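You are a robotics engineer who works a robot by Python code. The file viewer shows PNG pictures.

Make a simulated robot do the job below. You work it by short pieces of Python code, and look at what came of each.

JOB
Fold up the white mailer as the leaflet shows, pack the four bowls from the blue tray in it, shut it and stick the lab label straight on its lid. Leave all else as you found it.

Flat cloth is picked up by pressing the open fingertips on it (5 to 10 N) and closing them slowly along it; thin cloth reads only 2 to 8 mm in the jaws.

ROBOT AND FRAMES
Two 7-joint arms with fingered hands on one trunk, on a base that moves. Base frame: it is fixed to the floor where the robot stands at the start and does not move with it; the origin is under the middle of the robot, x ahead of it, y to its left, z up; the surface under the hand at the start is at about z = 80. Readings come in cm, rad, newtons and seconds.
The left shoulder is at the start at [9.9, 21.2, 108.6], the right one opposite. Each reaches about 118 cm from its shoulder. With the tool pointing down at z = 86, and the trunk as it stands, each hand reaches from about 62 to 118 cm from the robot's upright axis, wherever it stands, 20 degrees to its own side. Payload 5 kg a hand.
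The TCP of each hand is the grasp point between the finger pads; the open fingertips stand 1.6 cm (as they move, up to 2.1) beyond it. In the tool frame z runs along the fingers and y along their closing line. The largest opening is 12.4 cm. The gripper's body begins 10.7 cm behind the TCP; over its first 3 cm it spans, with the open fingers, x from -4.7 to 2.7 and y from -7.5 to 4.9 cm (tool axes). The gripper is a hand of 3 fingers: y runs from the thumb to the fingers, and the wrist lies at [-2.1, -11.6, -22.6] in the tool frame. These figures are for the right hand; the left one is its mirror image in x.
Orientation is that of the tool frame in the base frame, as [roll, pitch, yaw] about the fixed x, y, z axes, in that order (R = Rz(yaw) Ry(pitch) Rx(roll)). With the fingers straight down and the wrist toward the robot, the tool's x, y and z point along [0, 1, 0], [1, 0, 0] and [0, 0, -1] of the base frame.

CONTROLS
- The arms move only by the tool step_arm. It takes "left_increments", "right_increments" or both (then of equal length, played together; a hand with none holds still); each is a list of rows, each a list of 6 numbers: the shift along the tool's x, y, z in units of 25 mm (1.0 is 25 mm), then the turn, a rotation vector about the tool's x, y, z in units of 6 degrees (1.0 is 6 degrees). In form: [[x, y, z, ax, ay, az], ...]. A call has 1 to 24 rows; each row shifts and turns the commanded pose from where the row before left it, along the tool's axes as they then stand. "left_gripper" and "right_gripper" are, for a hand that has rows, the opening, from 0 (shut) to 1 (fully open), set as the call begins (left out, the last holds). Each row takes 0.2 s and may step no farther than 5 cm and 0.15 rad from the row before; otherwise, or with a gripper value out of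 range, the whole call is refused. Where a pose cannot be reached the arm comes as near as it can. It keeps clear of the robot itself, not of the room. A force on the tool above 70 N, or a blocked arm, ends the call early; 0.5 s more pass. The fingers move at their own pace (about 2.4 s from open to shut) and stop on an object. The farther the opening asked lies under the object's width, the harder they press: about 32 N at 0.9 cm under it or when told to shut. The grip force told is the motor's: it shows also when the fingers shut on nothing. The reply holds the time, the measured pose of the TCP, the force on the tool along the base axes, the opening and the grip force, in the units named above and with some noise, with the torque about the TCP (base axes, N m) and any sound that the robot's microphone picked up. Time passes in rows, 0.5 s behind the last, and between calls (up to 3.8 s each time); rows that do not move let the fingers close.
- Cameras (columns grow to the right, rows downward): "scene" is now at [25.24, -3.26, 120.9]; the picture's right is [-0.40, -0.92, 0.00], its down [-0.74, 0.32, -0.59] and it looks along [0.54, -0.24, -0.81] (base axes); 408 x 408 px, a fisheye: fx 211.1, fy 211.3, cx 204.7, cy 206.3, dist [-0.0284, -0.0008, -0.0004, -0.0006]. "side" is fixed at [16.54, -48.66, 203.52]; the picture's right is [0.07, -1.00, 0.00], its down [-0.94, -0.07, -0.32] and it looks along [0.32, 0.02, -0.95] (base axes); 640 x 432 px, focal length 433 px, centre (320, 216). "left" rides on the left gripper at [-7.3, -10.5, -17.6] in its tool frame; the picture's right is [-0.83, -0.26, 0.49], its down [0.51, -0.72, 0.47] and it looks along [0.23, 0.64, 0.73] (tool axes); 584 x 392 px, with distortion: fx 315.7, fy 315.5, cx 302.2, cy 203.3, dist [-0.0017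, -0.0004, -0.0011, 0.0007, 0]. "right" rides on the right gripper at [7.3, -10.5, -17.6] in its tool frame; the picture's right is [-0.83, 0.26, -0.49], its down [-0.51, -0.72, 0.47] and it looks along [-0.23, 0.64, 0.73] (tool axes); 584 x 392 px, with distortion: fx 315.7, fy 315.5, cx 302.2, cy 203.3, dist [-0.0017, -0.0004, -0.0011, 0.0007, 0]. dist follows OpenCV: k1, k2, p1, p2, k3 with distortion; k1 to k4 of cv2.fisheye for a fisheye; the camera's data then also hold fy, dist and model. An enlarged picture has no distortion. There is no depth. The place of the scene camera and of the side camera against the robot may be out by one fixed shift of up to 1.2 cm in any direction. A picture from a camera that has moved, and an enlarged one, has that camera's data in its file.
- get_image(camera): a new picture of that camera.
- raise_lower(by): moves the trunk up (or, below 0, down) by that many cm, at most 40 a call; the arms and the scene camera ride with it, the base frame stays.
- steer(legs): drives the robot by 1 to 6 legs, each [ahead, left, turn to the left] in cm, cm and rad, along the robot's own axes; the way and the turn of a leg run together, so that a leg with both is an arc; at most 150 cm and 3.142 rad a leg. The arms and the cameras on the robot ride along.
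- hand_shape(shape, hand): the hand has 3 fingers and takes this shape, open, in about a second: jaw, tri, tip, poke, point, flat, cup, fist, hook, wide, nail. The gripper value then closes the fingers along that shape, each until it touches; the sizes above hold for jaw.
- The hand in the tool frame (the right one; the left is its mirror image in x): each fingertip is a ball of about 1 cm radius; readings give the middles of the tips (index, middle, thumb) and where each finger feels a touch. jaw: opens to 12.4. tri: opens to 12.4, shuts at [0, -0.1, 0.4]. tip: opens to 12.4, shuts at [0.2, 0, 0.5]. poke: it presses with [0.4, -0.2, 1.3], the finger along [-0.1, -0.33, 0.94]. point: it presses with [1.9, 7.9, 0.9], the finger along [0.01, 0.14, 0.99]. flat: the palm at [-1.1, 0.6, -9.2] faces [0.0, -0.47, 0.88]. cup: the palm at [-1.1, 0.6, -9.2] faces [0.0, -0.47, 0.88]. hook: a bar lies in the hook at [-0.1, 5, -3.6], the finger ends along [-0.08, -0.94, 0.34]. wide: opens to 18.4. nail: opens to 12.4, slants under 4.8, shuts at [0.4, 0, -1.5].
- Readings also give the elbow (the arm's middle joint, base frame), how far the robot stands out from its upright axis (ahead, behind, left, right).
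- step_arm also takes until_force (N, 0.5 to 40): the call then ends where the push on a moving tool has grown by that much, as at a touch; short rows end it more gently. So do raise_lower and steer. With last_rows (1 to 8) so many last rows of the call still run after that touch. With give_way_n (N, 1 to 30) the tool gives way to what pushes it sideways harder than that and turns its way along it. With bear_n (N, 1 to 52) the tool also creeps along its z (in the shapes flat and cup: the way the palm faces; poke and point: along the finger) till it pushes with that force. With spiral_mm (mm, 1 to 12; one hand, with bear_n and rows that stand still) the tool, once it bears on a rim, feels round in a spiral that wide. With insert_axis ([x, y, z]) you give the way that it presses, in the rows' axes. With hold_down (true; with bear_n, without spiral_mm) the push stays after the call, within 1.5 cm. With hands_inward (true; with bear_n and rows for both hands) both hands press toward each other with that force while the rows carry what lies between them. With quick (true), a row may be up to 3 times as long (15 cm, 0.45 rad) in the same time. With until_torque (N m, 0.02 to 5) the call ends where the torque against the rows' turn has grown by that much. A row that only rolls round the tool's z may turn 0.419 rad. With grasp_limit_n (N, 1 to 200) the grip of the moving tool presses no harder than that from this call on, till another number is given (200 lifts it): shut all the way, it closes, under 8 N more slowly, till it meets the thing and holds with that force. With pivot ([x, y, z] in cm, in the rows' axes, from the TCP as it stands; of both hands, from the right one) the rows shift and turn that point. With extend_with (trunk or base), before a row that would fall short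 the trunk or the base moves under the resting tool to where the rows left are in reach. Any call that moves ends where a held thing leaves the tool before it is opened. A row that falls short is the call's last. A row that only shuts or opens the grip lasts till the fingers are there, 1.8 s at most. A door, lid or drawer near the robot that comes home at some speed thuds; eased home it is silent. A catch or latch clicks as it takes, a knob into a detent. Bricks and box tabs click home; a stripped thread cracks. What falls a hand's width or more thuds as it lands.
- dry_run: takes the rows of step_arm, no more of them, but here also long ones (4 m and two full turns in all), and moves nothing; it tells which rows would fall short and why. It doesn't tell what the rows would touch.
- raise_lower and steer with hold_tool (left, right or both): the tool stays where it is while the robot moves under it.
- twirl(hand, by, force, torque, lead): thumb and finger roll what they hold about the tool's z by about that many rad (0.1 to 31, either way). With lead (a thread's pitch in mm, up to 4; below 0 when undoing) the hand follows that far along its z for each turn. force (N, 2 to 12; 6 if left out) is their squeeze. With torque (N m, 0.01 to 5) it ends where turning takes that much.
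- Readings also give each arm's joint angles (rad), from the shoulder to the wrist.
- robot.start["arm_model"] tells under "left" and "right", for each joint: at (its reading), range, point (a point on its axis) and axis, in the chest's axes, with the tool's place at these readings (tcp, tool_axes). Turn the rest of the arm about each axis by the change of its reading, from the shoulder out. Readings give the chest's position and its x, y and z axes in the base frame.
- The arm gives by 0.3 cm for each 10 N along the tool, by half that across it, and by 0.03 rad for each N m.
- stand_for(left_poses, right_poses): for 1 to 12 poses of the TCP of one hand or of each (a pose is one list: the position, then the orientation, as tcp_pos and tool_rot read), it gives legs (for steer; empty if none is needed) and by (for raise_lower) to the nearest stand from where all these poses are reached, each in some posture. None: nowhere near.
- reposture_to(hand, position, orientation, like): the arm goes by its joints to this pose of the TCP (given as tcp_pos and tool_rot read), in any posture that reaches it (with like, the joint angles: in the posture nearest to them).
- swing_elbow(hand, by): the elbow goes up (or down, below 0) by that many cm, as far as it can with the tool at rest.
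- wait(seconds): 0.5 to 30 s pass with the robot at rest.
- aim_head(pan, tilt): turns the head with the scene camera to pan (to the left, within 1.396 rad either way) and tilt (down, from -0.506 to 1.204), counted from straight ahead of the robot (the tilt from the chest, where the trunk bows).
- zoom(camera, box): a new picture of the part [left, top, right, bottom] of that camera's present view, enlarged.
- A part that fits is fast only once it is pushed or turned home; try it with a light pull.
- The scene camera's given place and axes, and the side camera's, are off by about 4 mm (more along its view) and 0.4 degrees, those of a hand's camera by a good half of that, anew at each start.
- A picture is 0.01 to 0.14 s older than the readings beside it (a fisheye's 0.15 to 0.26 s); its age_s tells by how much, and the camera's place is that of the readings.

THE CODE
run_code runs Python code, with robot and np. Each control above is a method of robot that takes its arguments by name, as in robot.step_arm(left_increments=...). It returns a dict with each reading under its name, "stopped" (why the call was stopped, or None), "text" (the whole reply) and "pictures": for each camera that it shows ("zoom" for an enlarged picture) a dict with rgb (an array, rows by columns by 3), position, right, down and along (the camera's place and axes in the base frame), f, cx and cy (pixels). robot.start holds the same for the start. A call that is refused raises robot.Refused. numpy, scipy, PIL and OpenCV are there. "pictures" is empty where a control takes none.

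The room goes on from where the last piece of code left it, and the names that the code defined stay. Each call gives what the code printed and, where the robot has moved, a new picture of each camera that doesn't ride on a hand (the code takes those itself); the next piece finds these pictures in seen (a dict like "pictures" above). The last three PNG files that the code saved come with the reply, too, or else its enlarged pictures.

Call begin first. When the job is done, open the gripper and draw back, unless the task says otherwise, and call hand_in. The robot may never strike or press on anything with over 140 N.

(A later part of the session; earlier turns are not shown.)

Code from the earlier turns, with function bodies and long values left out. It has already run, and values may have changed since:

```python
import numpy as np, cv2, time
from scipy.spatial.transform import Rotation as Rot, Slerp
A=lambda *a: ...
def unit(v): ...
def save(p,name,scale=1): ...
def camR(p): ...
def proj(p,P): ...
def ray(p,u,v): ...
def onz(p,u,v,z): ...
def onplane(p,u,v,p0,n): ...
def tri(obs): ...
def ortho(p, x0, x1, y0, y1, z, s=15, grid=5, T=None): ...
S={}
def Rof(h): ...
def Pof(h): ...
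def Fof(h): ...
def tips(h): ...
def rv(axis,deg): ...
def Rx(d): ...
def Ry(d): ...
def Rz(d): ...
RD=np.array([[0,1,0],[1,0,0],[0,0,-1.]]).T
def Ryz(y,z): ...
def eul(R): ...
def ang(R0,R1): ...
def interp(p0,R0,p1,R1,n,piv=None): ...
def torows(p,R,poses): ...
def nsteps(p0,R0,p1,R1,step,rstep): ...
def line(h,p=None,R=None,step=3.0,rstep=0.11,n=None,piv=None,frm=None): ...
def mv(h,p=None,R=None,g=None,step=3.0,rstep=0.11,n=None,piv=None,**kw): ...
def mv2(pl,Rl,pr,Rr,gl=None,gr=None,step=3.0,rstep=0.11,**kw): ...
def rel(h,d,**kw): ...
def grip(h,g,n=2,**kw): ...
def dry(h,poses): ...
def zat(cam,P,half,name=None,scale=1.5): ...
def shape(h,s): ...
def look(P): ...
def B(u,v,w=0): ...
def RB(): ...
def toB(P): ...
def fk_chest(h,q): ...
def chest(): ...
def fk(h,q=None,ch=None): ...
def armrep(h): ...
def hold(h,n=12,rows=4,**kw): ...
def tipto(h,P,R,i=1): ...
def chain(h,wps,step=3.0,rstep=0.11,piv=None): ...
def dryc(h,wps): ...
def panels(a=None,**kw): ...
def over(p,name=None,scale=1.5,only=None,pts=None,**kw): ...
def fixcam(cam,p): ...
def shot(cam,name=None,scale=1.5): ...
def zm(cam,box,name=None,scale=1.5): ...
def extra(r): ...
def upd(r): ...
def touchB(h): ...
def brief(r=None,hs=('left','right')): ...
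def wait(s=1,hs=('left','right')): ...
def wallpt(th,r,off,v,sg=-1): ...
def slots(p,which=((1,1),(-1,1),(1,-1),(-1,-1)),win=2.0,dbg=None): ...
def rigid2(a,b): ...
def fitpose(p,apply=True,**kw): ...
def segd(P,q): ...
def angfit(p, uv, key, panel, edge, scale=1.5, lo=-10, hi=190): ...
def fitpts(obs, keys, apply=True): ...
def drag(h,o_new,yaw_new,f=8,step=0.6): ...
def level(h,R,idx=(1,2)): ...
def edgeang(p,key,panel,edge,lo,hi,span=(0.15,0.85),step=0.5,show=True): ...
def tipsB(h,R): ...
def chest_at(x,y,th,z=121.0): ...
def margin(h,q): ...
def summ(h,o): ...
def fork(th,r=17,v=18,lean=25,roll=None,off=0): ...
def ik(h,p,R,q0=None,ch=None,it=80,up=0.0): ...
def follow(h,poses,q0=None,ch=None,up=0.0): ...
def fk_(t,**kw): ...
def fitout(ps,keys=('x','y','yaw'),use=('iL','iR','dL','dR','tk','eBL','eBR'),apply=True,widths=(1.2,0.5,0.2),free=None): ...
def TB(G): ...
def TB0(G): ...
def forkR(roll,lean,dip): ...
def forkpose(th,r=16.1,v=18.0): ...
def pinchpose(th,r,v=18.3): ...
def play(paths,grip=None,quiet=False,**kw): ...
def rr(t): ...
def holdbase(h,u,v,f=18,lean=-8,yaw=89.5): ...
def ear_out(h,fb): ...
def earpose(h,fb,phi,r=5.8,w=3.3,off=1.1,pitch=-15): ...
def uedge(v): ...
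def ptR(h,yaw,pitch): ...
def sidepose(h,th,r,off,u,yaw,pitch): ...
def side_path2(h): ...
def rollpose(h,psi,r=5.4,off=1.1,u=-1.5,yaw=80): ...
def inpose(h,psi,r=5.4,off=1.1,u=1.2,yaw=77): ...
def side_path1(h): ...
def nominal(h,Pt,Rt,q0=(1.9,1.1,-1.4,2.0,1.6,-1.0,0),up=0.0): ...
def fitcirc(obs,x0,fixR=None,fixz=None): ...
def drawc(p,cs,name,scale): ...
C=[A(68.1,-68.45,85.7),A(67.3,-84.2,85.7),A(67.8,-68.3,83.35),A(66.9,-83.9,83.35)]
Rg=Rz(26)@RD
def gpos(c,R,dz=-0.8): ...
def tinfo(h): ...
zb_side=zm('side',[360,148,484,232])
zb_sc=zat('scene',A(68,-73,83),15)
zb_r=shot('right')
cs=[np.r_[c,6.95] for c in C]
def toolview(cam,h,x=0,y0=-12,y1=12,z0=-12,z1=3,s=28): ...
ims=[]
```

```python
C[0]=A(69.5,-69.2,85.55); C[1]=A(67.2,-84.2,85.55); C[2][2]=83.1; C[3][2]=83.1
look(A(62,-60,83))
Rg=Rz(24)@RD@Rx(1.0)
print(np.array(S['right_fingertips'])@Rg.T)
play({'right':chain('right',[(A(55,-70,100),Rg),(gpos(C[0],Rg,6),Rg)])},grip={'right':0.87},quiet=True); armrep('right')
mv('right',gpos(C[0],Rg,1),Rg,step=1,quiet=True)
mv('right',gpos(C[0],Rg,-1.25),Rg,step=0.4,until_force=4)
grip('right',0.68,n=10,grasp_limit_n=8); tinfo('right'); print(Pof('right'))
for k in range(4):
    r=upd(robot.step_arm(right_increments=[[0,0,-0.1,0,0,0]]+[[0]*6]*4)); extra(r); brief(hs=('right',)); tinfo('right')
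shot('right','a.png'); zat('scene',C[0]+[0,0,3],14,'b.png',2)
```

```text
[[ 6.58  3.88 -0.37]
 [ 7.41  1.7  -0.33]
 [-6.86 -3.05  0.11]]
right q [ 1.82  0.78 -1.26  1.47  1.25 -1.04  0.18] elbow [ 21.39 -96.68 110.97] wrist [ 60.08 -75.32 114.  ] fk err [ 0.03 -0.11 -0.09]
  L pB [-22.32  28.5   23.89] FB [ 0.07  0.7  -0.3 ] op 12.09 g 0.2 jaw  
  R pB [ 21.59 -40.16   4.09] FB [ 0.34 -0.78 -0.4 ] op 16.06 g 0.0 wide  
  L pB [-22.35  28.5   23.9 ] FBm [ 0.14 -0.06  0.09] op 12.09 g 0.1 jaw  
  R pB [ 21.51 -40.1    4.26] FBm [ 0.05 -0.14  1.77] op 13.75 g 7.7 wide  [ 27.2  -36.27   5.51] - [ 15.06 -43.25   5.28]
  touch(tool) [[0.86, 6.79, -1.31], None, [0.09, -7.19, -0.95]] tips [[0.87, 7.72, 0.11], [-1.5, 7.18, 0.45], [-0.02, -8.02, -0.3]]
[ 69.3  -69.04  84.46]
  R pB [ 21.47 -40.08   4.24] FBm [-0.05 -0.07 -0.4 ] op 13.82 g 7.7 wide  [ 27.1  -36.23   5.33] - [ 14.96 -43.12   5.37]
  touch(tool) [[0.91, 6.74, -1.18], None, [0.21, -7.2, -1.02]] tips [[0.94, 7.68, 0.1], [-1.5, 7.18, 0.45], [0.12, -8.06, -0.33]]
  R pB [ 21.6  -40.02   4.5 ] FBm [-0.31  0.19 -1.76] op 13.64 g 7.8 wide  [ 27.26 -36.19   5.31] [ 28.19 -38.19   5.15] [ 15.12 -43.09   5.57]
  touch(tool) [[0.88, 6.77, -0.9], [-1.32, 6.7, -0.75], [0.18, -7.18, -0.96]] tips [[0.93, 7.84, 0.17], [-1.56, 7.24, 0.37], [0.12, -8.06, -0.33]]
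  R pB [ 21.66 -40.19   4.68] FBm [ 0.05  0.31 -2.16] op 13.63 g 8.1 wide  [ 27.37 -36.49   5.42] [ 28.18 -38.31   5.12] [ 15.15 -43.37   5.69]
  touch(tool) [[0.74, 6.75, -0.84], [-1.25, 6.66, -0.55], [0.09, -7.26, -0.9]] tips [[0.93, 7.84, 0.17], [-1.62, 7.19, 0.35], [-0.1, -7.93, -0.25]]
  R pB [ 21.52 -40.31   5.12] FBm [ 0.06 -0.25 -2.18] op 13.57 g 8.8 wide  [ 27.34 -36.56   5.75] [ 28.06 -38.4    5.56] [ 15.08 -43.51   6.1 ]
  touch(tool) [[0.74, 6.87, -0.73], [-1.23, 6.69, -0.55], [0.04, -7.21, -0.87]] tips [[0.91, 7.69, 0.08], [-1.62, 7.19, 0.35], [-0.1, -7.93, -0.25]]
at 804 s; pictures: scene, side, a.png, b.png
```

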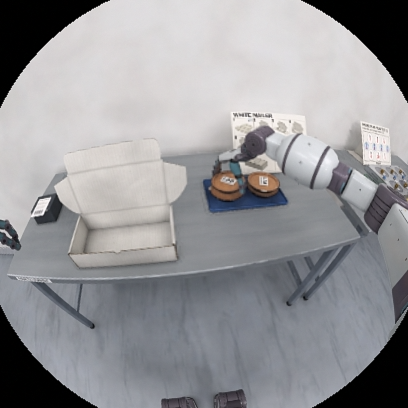

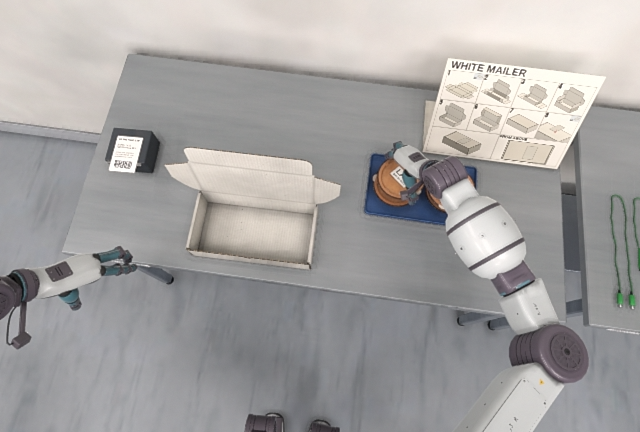

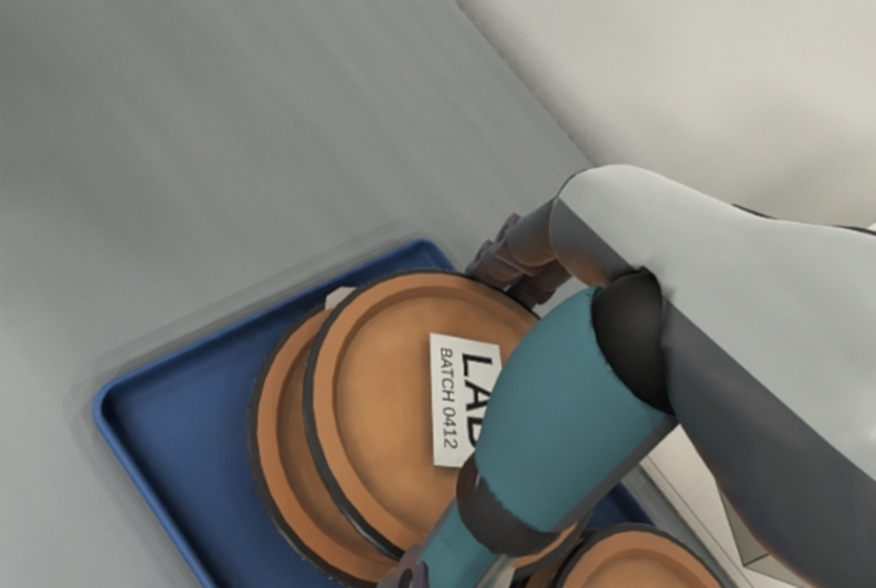

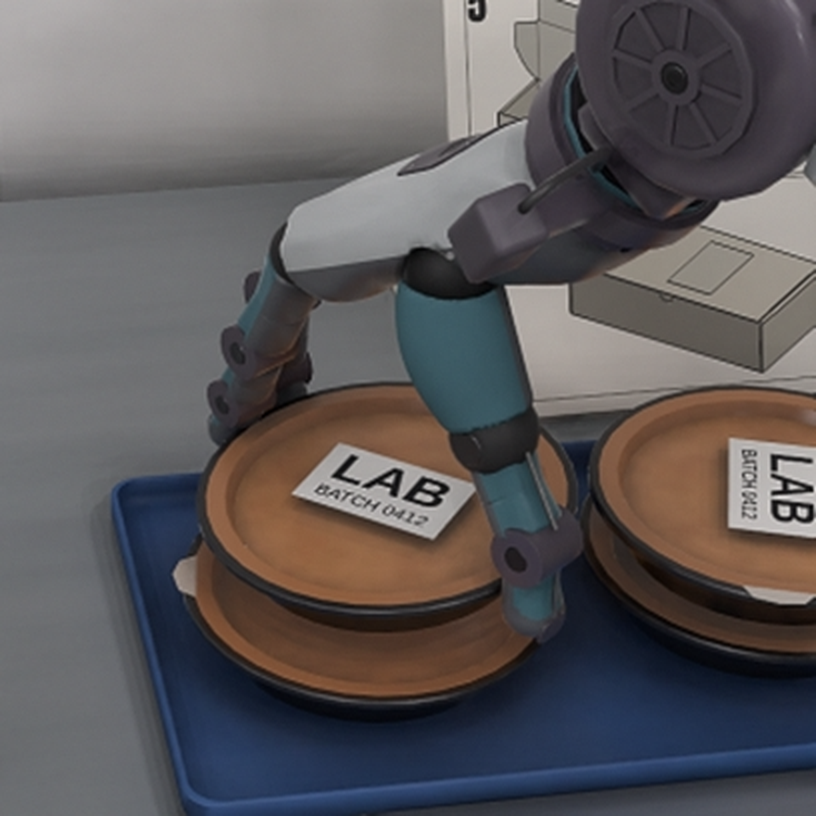

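```python
for k in range(3):
    wait(3,('right',)); tinfo('right')
mv('right',Pof('right')+[0,0,0.6],step=0.3,quiet=True)
mv('right',Pof('right')+[-1.5,0.7,0],step=1.5,quiet=True); mv('right',Pof('right')+[1.2,-0.6,0],step=1.5,quiet=True); mv('right',Pof('right')+[-1.2,0.6,0],step=1.5,quiet=True)
wait(2,('right',)); tinfo('right')
shot('right','a.png')
```

```text
R pB [ 21.53 -40.27   5.12] FBm [ 0.02  0.07 -2.21] op 13.38 g 7.7 wide  [ 27.12 -36.56   5.73] [ 28.18 -38.45   5.64] [ 15.07 -43.43   6.1 ]
  touch(tool) [[0.8, 6.66, -0.69], [-1.37, 6.75, -0.61], [0.1, -7.2, -0.89]] tips [[0.91, 7.69, 0.08], [-1.55, 7.08, 0.44], [-0.03, -8.08, -0.28]]
  R pB [ 21.53 -40.27   5.12] FBm [-0.04 -0.15 -2.27] op 13.48 g 7.6 wide  [ 27.3  -36.47   5.88] [ 28.   -38.39   5.64] [ 15.09 -43.48   6.08]
  touch(tool) [[0.8, 6.86, -0.84], [-1.23, 6.62, -0.61], [0.05, -7.21, -0.87]] tips [[0.79, 7.68, 0.16], [-1.54, 7.11, 0.36], [-0.03, -8.08, -0.28]]
  R pB [ 21.53 -40.27   5.12] FBm [-0.03  0.13 -2.26] op 13.64 g 7.8 wide  [ 27.29 -36.45   5.82] [ 28.17 -38.44   5.61] [ 14.98 -43.46   6.18]
  touch(tool) [[0.82, 6.86, -0.78], [-1.36, 6.75, -0.58], [0.12, -7.29, -0.97]] tips [[0.79, 7.68, 0.16], [-1.44, 7.19, 0.36], [-0.01, -7.98, -0.3]]
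  R pB [ 20.04 -39.66   5.74] FBm [ 0.05 -0.28 -2.15] op 13.73 g 7.5 wide  [ 25.8  -35.82   6.51] [ 26.63 -37.83   6.28] [ 13.6  -42.83   6.77]
  touch(tool) [[0.84, 6.86, -0.88], [-1.33, 6.7, -0.66], [0.06, -7.19, -0.91]] tips [[0.91, 7.69, 0.1], [-1.49, 7.27, 0.43], [-0.01, -7.98, -0.3]]
at 818 s; pictures: scene, side, a.png
```

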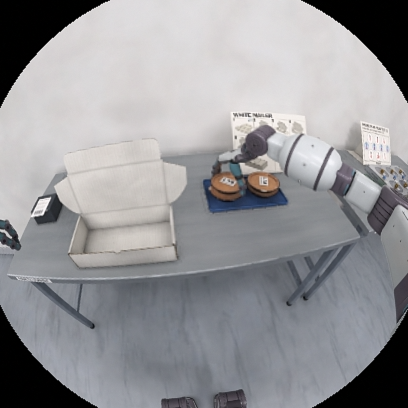

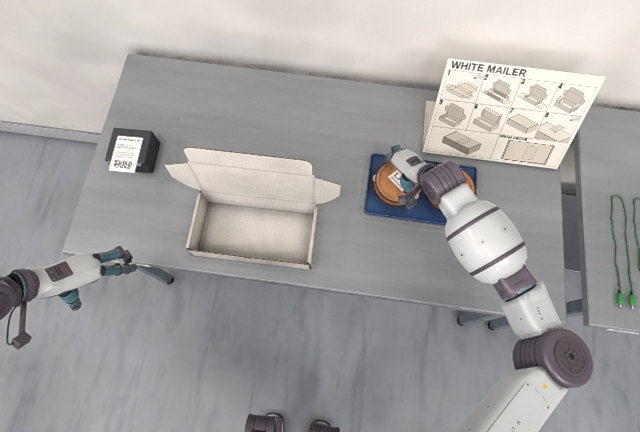

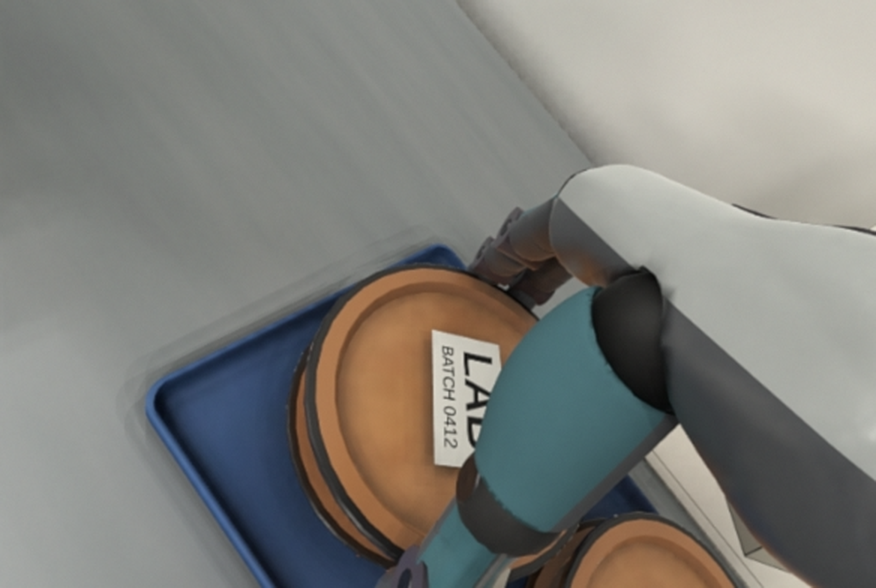

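```python
def ease(h,p=None,R=None,vmax=2.0,rmax=0.08,frm=None):
    p0,R0=(Pof(h),Rof(h)) if frm is None else frm; p=p0 if p is None else np.asarray(p,float); R=R0 if R is None else R
    n=int(np.clip(np.ceil(1.57*max(np.linalg.norm(p-p0)/vmax,ang(R0,R)/rmax)),3,24)); w=Rot.from_matrix(R0.T@R).as_rotvec()
    ts=(1-np.cos(np.pi*np.arange(1,n+1)/n))/2
    return [(p0+(p-p0)*t,R0@Rot.from_rotvec(w*t).as_matrix()) for t in ts]
def emv(h,p=None,R=None,vmax=2.0,rmax=0.08,**kw): return play({h:ease(h,p,R,vmax,rmax)},**kw)
Rp=RB()@Rz(54)@RD@Rx(1.0)
def ppos(u,v,w,R=None):
    R=Rp if R is None else R; return B(u,v,w)-R@A(-0.15,-0.2,0)
def carry(u,v):
    for p,R in [(A(50,-60,88),Rz(40)@RD@Rx(1)),(A(47.5,-57,92.3),Rp),(ppos(u-1.5,v,12),Rp),(ppos(u,v,11),Rp)]:
        r=emv('right',p,R,quiet=True)
        if r['stopped']: return r
    wait(0.6,('right',)); tinfo('right'); armrep('right'); return r
print(dryc('right',[(A(50,-60,88),Rz(40)@RD@Rx(1)),(A(47.5,-57,92.3),Rp),(ppos(-1,7.3,12),Rp),(ppos(0.3,7.3,2),Rp)]))
emv('right',Pof('right')+[0,0,1.5],quiet=True)
r=carry(0.3,7.3)
look(B(0,0,5))
pd=zat('side',B(2,0,5),26); fitout([pd],keys=('x','y','yaw'),use=('dL','dR','tk'),widths=(0.4,0.2),apply=False); over(pd,'a.png'); over(shot('right'),'b.png'); over(zat('scene',B(0,3,6),22),'c.png',2)
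```

```text
every row is in reach
right fingertips at the last pose, as now bent (base frame): [[54.6, -13.8, 81.9], [56.1, -15.7, 81.6], [45.4, -26.6, 82.6]]
  R pB [ 0.27  7.51 11.05] FBm [ 0.08 -0.08 -2.03] op 13.71 g 7.5 wide  [ 3.67 13.49 11.71] [ 5.26 12.15 11.47] [-4.    1.75 12.06]
  touch(tool) [[0.77, 6.82, -0.79], [-1.31, 6.67, -0.54], [0.06, -7.19, -0.88]] tips [[0.91, 7.69, 0.1], [-1.49, 7.27, 0.43], [-0.01, -7.98, -0.3]]
right q [ 1.83  0.21 -1.39  1.71  1.02 -1.18  0.53] elbow [ 33.54 -72.86 108.08] wrist [ 45.09 -30.51 113.98] fk err [ 0.04 -0.08 -0.05]
fit score 20 [ 49.75 -27.91  80.2 ] yaw -2.82 {}
at 832 s; pictures: scene, side, a.png, b.png, c.png
```

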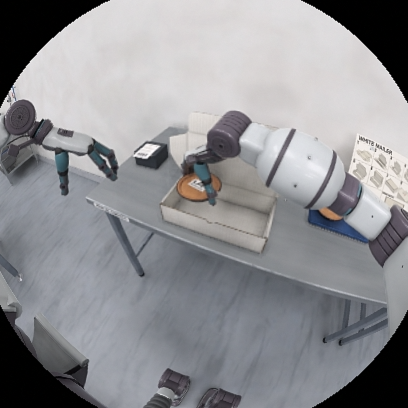

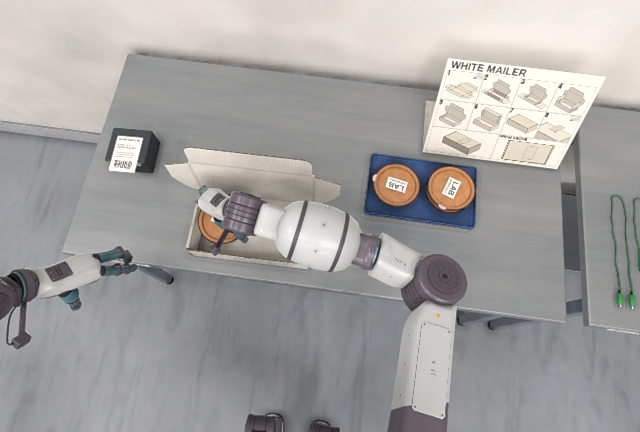

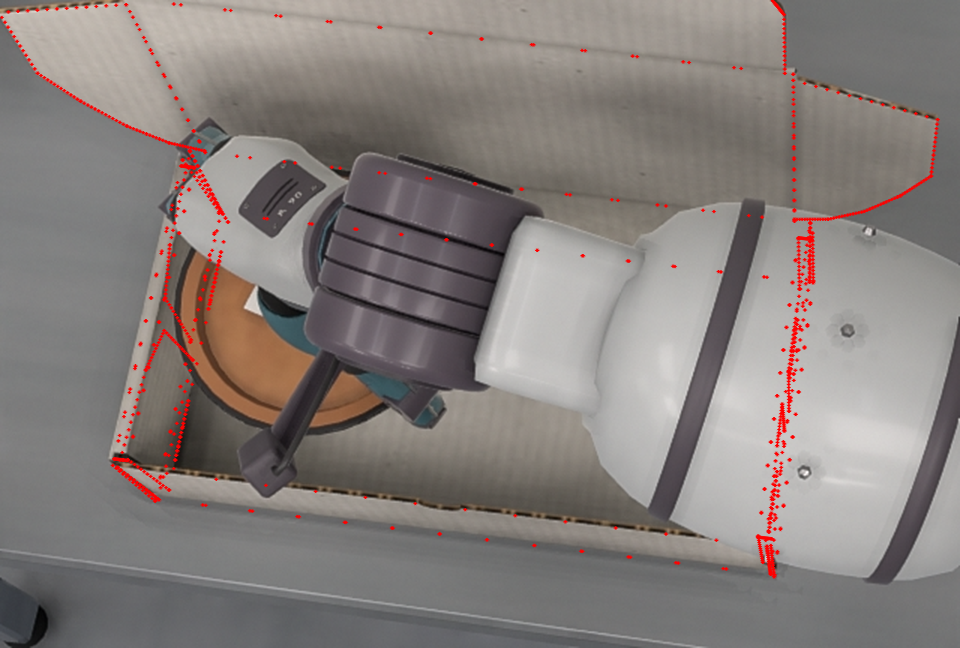

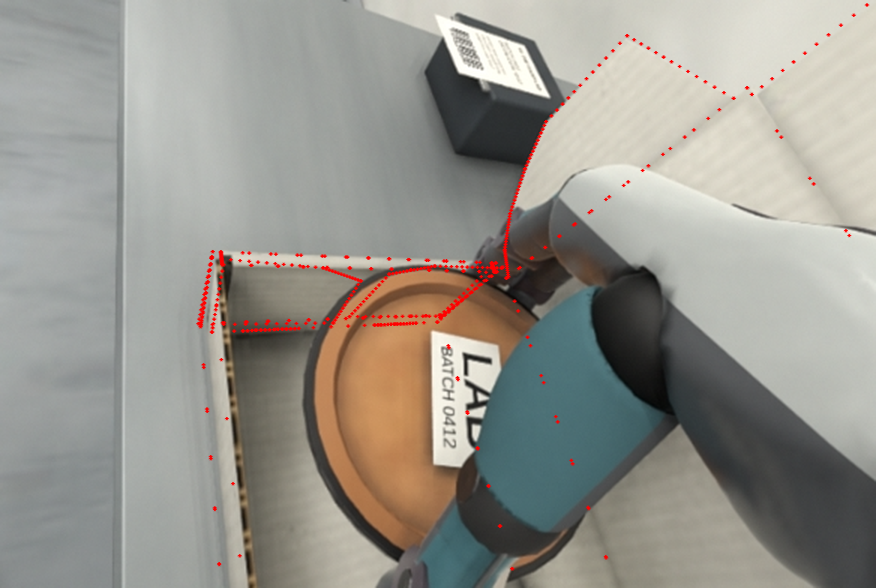

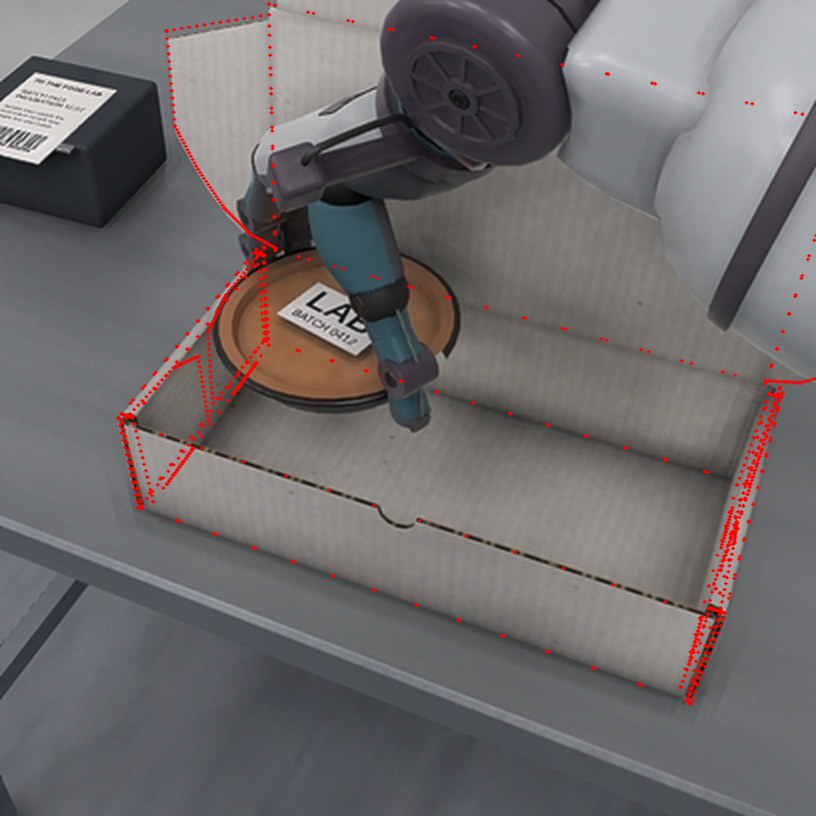

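```python
def place(u,v,wrest):
    r=emv('right',ppos(u,v,wrest+1.2),Rp,vmax=0.8,until_force=3)
    if r['stopped']: return False
    r=mv('right',ppos(u,v,wrest-0.5),Rp,step=0.15,until_force=2.5,quiet=True); wait(0.6,('right',)); tinfo('right'); return True
ok=place(0.3,7.3,1.95)
over(shot('right'),'b.png'); over(zat('scene',B(0,5,4),18),'c.png',2)
```

```text
L pB [-22.36  28.54  23.83] FB [ 0.44 -0.78  0.6 ] op 12.09 g 0.1 jaw  
  R pB [0.35 7.78 3.22] FB [-0.32  0.38 -3.1 ] op 13.67 g 7.8 wide  [ 3.64 13.71  3.75] [ 5.32 12.46  3.72] [-3.98  1.92  4.22]
  > stopped in row 11 (right hand): the force on the tool changed by as much as was asked; the commanded pose now lies on the row's line, as far along as the tool got
  R pB [0.12 7.42 1.87] FBm [-0.16 -0.23 -0.82] op 13.69 g 8.1 wide  [ 3.46 13.36  2.53] [ 5.07 11.98  2.36] [-4.17  1.7   2.9 ]
  touch(tool) [[0.8, 6.76, -0.78], [-1.31, 6.59, -0.61], [0.11, -7.17, -0.9]] tips [[0.79, 7.63, 0.14], [-1.52, 7.12, 0.42], [-0.07, -8.13, -0.28]]
at 839 s; pictures: scene, side, b.png, c.png
```

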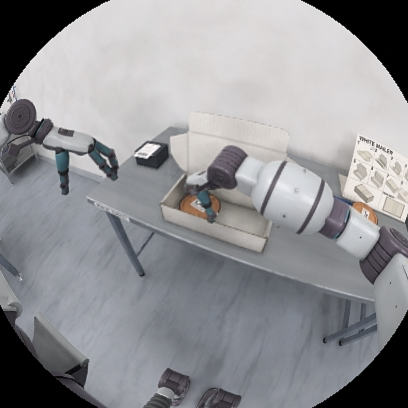

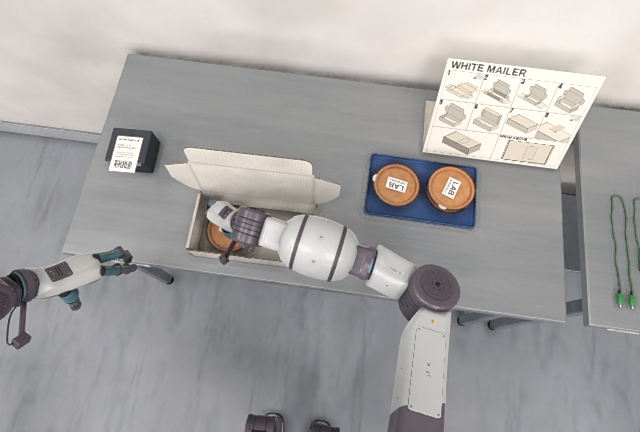

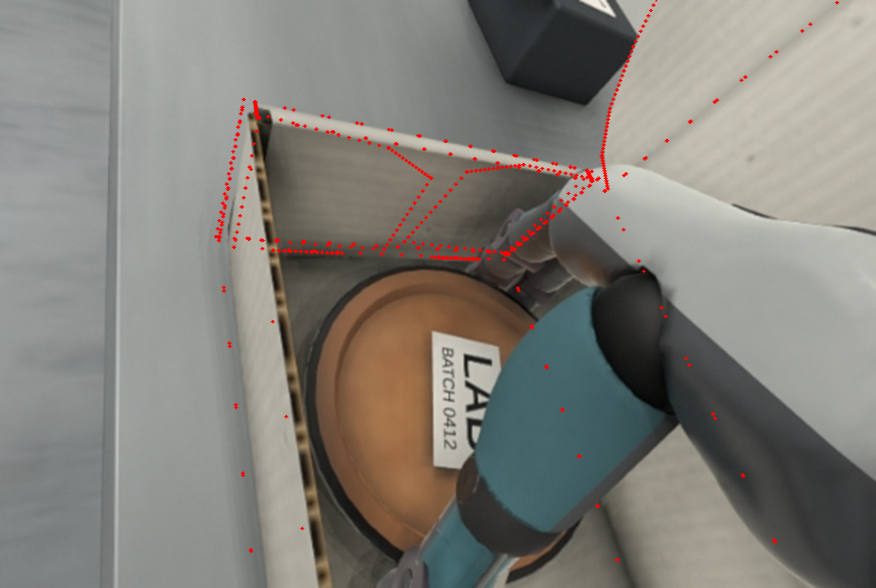

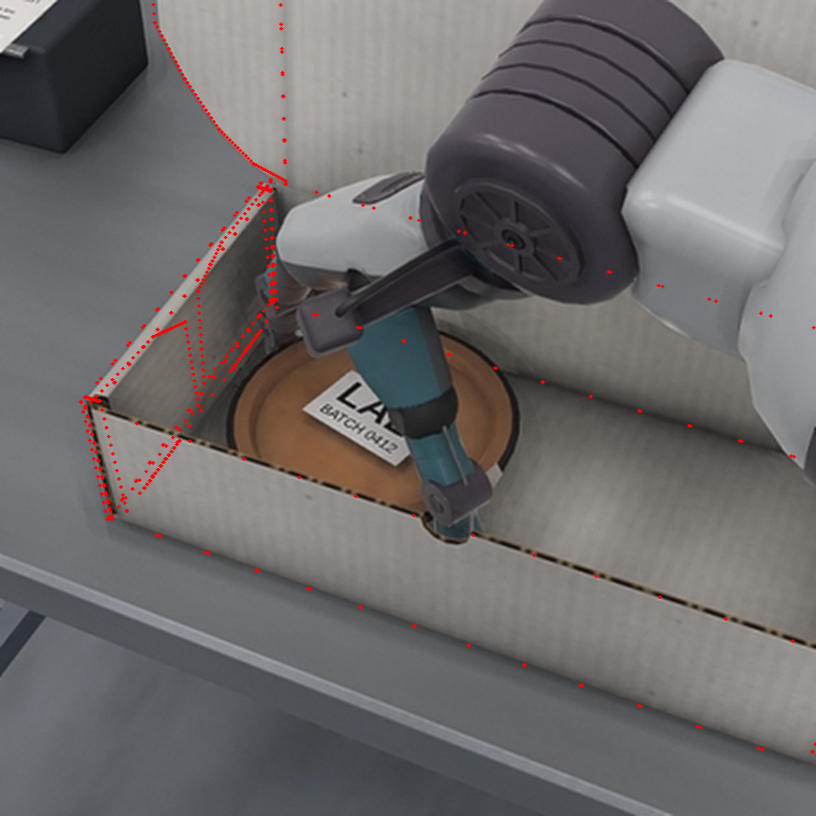

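```python
def release():
    grip('right',0.83,n=4); tinfo('right')
    r=mv('right',Pof('right')+[0,0,3],step=0.5,until_force=3,quiet=True)
    mv('right',A(*(Pof('right')+RB()@A(-1,0,0))[:2],94),step=2,quiet=True); return r
def approach(c,Rg):
    play({'right':chain('right',[(A(46,-55,95),Rz(42)@RD),(A(55,c[1]+3,94),Rg),(gpos(c,Rg,5),Rg)])},grip={'right':0.87},quiet=True); armrep('right')
    mv('right',gpos(c,Rg,1.6),Rg,step=1,quiet=True)
release()
Rg=Rz(27)@RD@Rx(1.0)
print(dryc('right',[(A(46,-55,95),Rz(42)@RD),(gpos(C[1],Rg,5),Rg),(gpos(C[1],Rg,-1.3),Rg)]))
approach(C[1],Rg)
pd=zat('side',B(2,0,5),24); drawc(pd,[np.r_[B(0.3,7.3,2.7),6.95]],'c.png',1.5)
pr=shot('right'); drawc(pr,[np.r_[c,6.95] for c in C[1:]],'a.png',1.6); look(C[1]); drawc(zat('scene',C[1]+[0,3,3],15),[],'b.png',2)
```

```text
L pB [-22.38  28.53  23.84] FBm [-0.09  0.1   0.07] op 12.09 g 0.0 jaw  
  R pB [0.11 7.42 1.83] FBm [ 0.13 -0.22 -0.35] op 15.3 g 0.0 wide  
  touch(tool) None tips [[0.87, 8.65, -0.5], [-1.6, 8.57, -0.41], [0.04, -8.67, -0.67]]
every row is in reach
right fingertips at the last pose, as now bent (base frame): [[74.5, -79.3, 84.6], [75.7, -81.5, 84.5], [59.6, -88.0, 84.9]]
right q [ 1.77  0.95 -1.21  1.37  1.48 -1.01 -0.18] elbow [  15.48 -101.86  111.53] wrist [ 58.43 -91.17 113.34] fk err [0.1  0.01 0.03]
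at 854 s; pictures: scene, side, c.png, a.png, b.png
```

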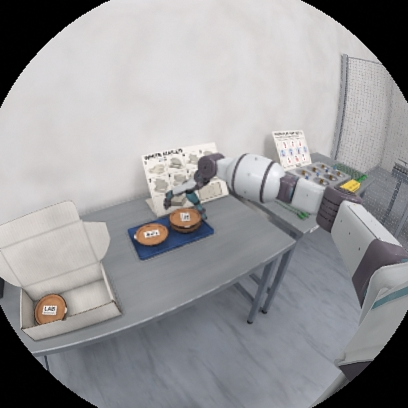

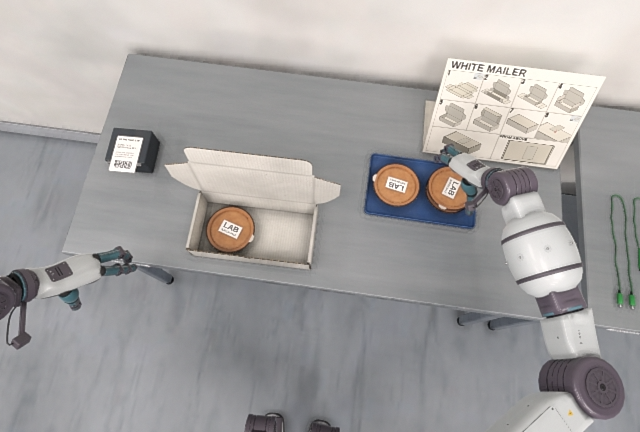

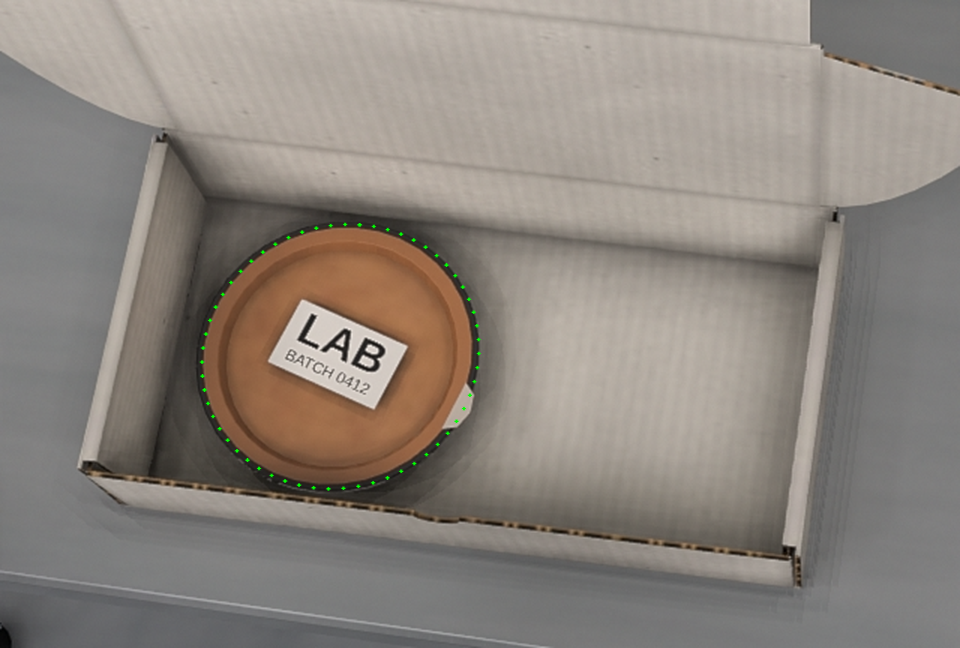

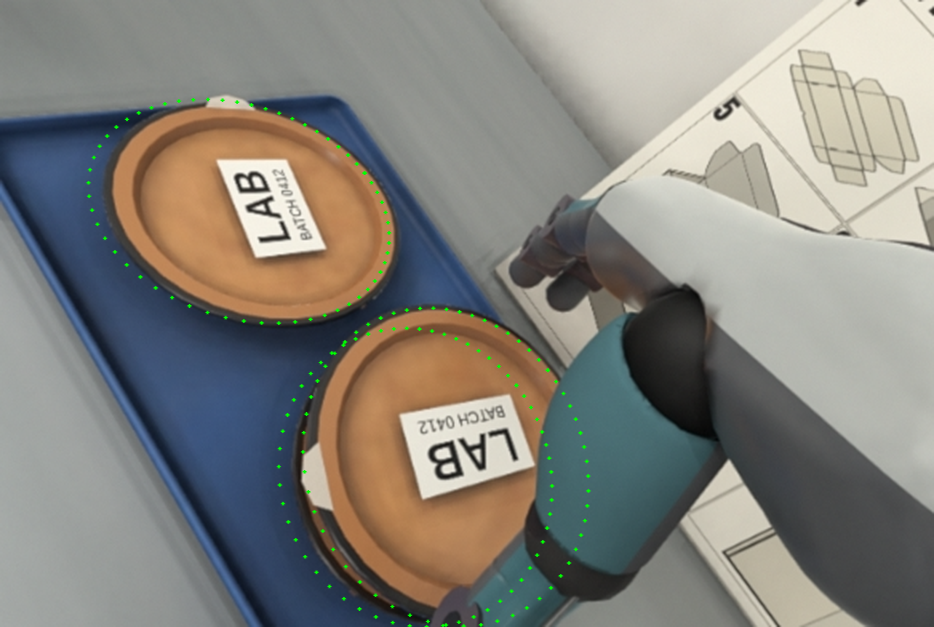

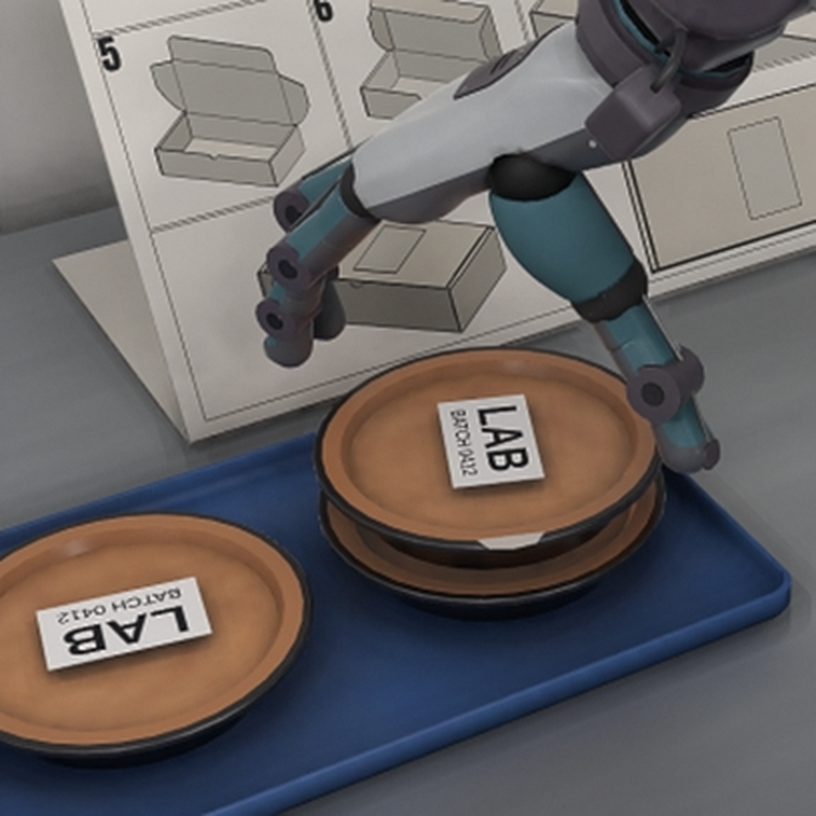

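```python
C[1]=A(67.35,-84.3,85.55)
def grasp(c,Rg,dz=-1.25):
    mv('right',gpos(c,Rg,dz),Rg,step=0.4,until_force=4,quiet=True)
    grip('right',0.68,n=10,grasp_limit_n=8); tinfo('right')
    for k in range(3):
        r=upd(robot.step_arm(right_increments=[[0,0,-0.16,0,0,0]]+[[0]*6]*4)); extra(r); brief(hs=('right',)); tinfo('right')
        if r['stopped']: break
grasp(C[1],Rg)
wait(2,('right',)); tinfo('right')
shot('right','a.png')
```

```text
L pB [-22.43  28.6   23.88] FBm [-0.04 -0.04  0.1 ] op 12.09 g 0.1 jaw  
  R pB [ 20.06 -55.13   4.17] FBm [-0.14  0.11  2.22] op 13.48 g 8.2 wide  [ 25.5  -51.07   5.26] - [ 13.8 -58.6   5.3]
  touch(tool) [[0.85, 6.71, -1.23], None, [0.09, -7.18, -0.98]] tips [[0.89, 7.61, 0.09], [-1.55, 7.42, 0.26], [0.06, -8.06, -0.25]]
  R pB [ 20.19 -55.18   4.35] FBm [-0.03 -0.02 -1.32] op 13.47 g 8.2 wide  [ 25.57 -51.01   5.43] - [ 13.89 -58.63   5.28]
  touch(tool) [[0.97, 6.72, -1.22], None, [0.11, -7.2, -0.78]] tips [[0.76, 7.61, 0.1], [-1.55, 7.42, 0.26], [0.06, -8.06, -0.25]]
  R pB [ 20.22 -55.3    4.82] FBm [ 0.05  0.16 -1.47] op 13.31 g 8.0 wide  [ 25.68 -51.15   5.84] - [ 13.91 -58.75   5.43]
  touch(tool) [[0.91, 6.77, -1.15], None, [0.11, -7.2, -0.48]] tips [[0.89, 7.71, 0.0], [-1.55, 7.42, 0.26], [0.06, -8.06, -0.25]]
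  R pB [ 20.21 -55.26   5.39] FBm [ 0.17 -0.2   1.54] op 13.25 g 5.5 wide  [ 25.57 -51.22   6.21] - [ 13.93 -58.81   5.25]
  touch(tool) [[0.85, 6.63, -0.98], None, [0.03, -7.21, 0.32]] tips [[0.92, 7.64, 0.23], [-1.55, 7.42, 0.26], [-0.02, -7.95, -0.11]]
  R pB [ 20.22 -55.24   5.38] FBm [ 0.17 -0.7   2.62] op 13.22 g 5.3 wide  [ 25.52 -51.2    6.21] - [ 13.83 -58.85   5.18]
  touch(tool) [[0.88, 6.58, -1.0], None, [0.02, -7.33, 0.4]] tips [[0.87, 7.57, 0.21], [-1.55, 7.42, 0.26], [0.01, -7.98, -0.1]]
at 864 s; pictures: scene, side, a.png
```

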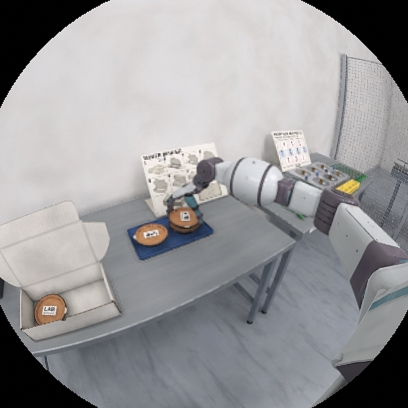

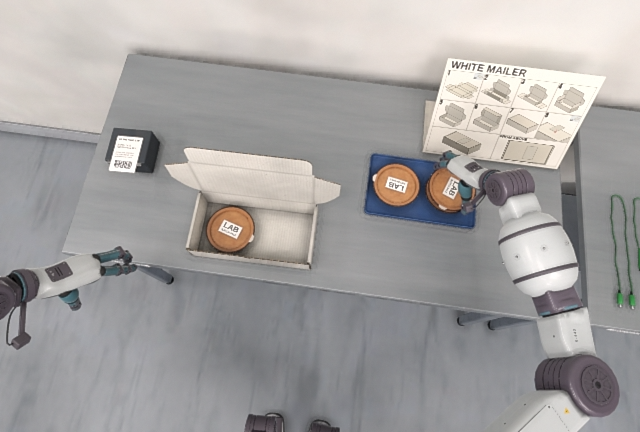

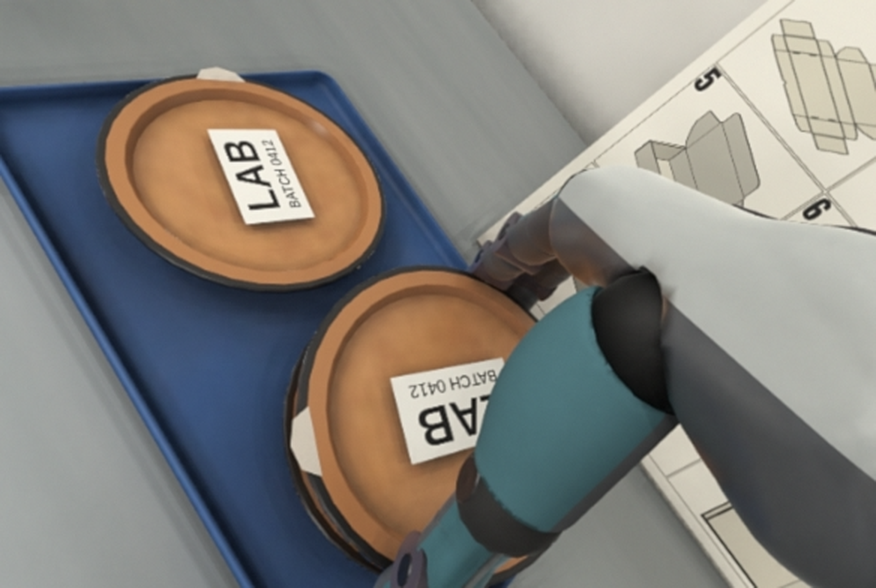

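```python
mv('right',Pof('right')+[0,0,-1.0],step=0.25,until_force=5,quiet=True)
grip('right',0.87,n=4)
Rg=Rz(27)@RD@Rx(-5.0)
mv('right',gpos(C[1],Rg,3),Rg,step=0.7,quiet=True)
pr=shot('right'); drawc(pr,[np.r_[c,7.0] for c in C[1:2]],'a.png',1.6)
pd=zm('side',[400,148,490,215]); drawc(pd,[np.r_[c,7.0] for c in C[1:2]],'b.png',1.5)
```

```text
> stopped in row 4 (right hand): the force on the tool changed by as much as was asked; the commanded pose now lies on the row's line, as far along as the tool got
  L pB [-22.39  28.58  23.88] FBm [ 0.1   0.05 -0.09] op 12.09 g 0.0 jaw  
  R pB [ 20.17 -55.16   5.19] FBm [0.13 0.24 0.5 ] op 15.99 g 0.0 wide
at 868 s; pictures: scene, side, a.png, b.png
```

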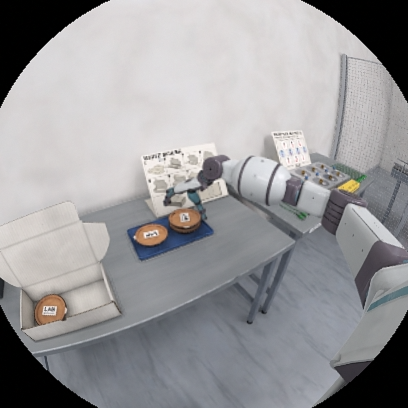

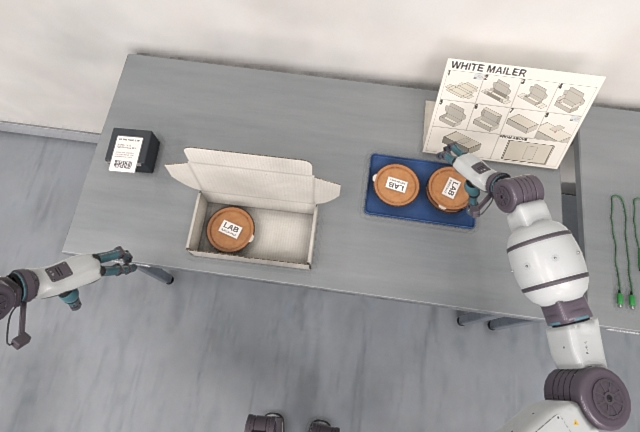

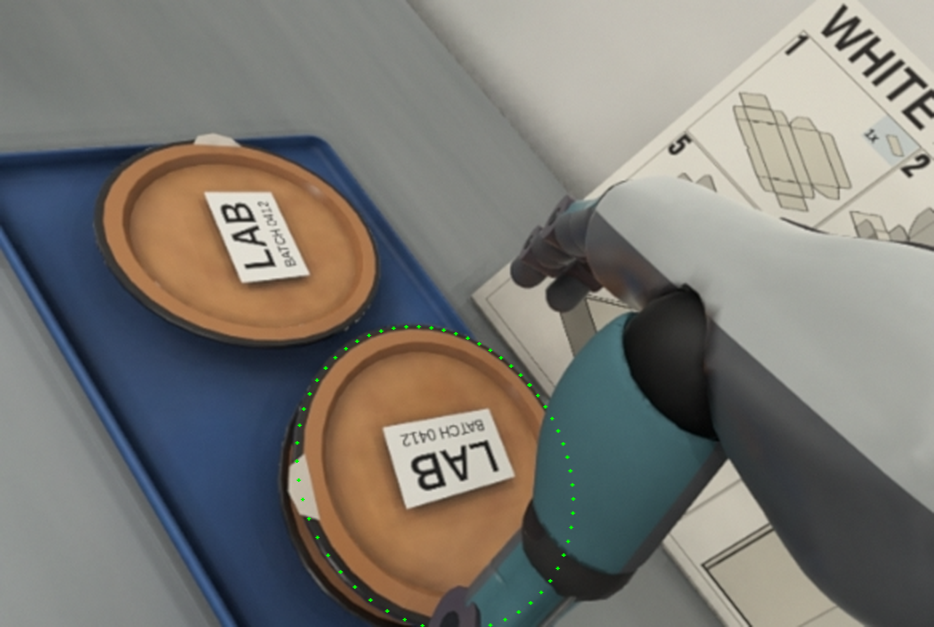

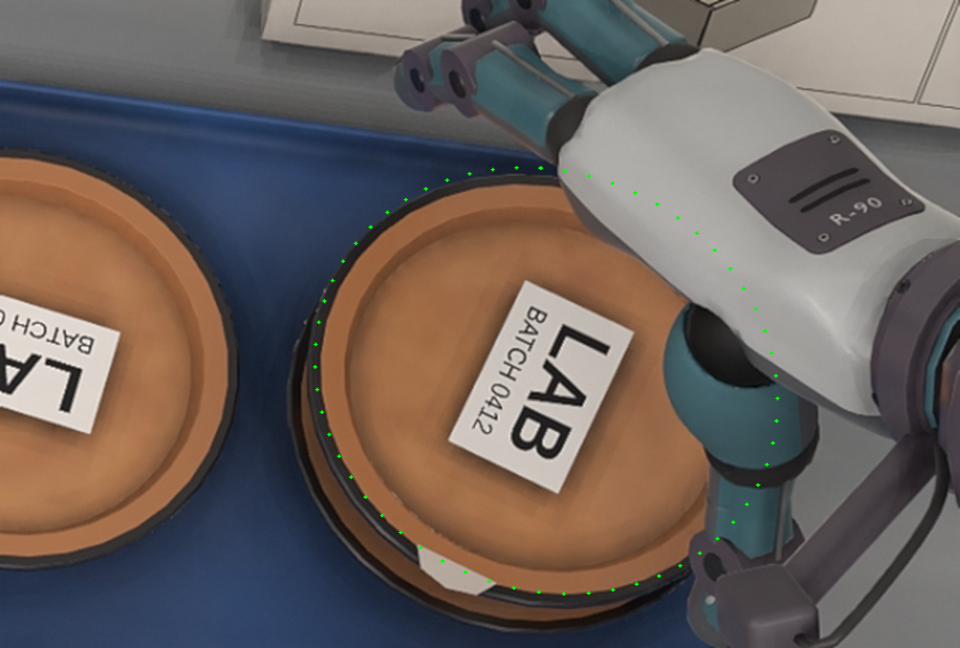

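```python
import inspect
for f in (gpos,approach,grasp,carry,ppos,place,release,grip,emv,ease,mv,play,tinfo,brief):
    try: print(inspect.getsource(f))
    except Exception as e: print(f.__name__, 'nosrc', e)
print(C, Rg, Rp)
print(Pof('right'), eul(Rof('right')))
p=shot('right','r0'); p2=shot('side','s0')
```

```text
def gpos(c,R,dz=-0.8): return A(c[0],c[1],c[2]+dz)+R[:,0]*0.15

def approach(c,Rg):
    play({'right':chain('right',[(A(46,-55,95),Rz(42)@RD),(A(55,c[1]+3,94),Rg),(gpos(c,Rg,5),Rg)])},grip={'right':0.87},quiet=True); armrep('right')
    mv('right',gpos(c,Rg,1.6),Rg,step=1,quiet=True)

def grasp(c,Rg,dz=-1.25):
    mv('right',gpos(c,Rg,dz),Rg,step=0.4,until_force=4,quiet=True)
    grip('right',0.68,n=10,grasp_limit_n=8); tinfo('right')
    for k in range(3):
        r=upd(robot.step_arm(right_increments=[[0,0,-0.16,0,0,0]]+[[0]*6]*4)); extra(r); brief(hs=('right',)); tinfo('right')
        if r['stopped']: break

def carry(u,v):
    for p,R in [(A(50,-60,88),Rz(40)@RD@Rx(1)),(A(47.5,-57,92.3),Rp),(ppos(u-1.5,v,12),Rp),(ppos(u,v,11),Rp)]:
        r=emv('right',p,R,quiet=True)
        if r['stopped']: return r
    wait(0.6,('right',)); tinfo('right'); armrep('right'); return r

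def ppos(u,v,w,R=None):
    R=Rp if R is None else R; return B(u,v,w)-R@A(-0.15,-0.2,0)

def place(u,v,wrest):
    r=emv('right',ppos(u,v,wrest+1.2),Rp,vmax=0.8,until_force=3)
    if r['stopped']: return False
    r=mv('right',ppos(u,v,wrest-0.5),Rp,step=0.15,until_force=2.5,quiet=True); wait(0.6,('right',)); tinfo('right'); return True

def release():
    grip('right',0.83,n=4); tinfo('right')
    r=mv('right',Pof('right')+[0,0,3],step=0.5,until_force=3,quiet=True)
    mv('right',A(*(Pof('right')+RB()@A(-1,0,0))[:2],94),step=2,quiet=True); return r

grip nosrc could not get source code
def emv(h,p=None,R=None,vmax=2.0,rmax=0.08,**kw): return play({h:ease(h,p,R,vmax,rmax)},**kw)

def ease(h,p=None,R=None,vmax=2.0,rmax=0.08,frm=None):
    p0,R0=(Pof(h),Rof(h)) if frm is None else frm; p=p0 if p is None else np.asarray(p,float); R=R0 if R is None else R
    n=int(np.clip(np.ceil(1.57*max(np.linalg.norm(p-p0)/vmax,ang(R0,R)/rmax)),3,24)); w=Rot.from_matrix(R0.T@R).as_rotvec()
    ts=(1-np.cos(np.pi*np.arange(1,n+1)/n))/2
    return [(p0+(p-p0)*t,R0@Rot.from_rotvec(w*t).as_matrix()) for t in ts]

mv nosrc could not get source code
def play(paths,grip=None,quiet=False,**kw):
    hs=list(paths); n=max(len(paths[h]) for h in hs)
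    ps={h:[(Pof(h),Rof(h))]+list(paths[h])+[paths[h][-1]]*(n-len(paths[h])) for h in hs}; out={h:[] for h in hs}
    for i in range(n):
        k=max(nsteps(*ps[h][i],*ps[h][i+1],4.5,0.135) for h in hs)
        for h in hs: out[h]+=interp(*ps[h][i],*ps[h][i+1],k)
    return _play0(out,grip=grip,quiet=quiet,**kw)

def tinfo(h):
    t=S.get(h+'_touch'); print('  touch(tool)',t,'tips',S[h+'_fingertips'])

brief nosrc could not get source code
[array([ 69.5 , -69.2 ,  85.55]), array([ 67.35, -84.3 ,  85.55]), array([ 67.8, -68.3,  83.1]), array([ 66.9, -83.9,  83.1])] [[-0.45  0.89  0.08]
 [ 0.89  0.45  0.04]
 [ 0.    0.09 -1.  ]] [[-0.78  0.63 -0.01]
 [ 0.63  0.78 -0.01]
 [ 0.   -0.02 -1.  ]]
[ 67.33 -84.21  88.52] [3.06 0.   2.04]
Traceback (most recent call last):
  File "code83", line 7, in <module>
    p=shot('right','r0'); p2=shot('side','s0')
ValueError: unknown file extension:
at 868 s; pictures: none, as the robot has not moved
```

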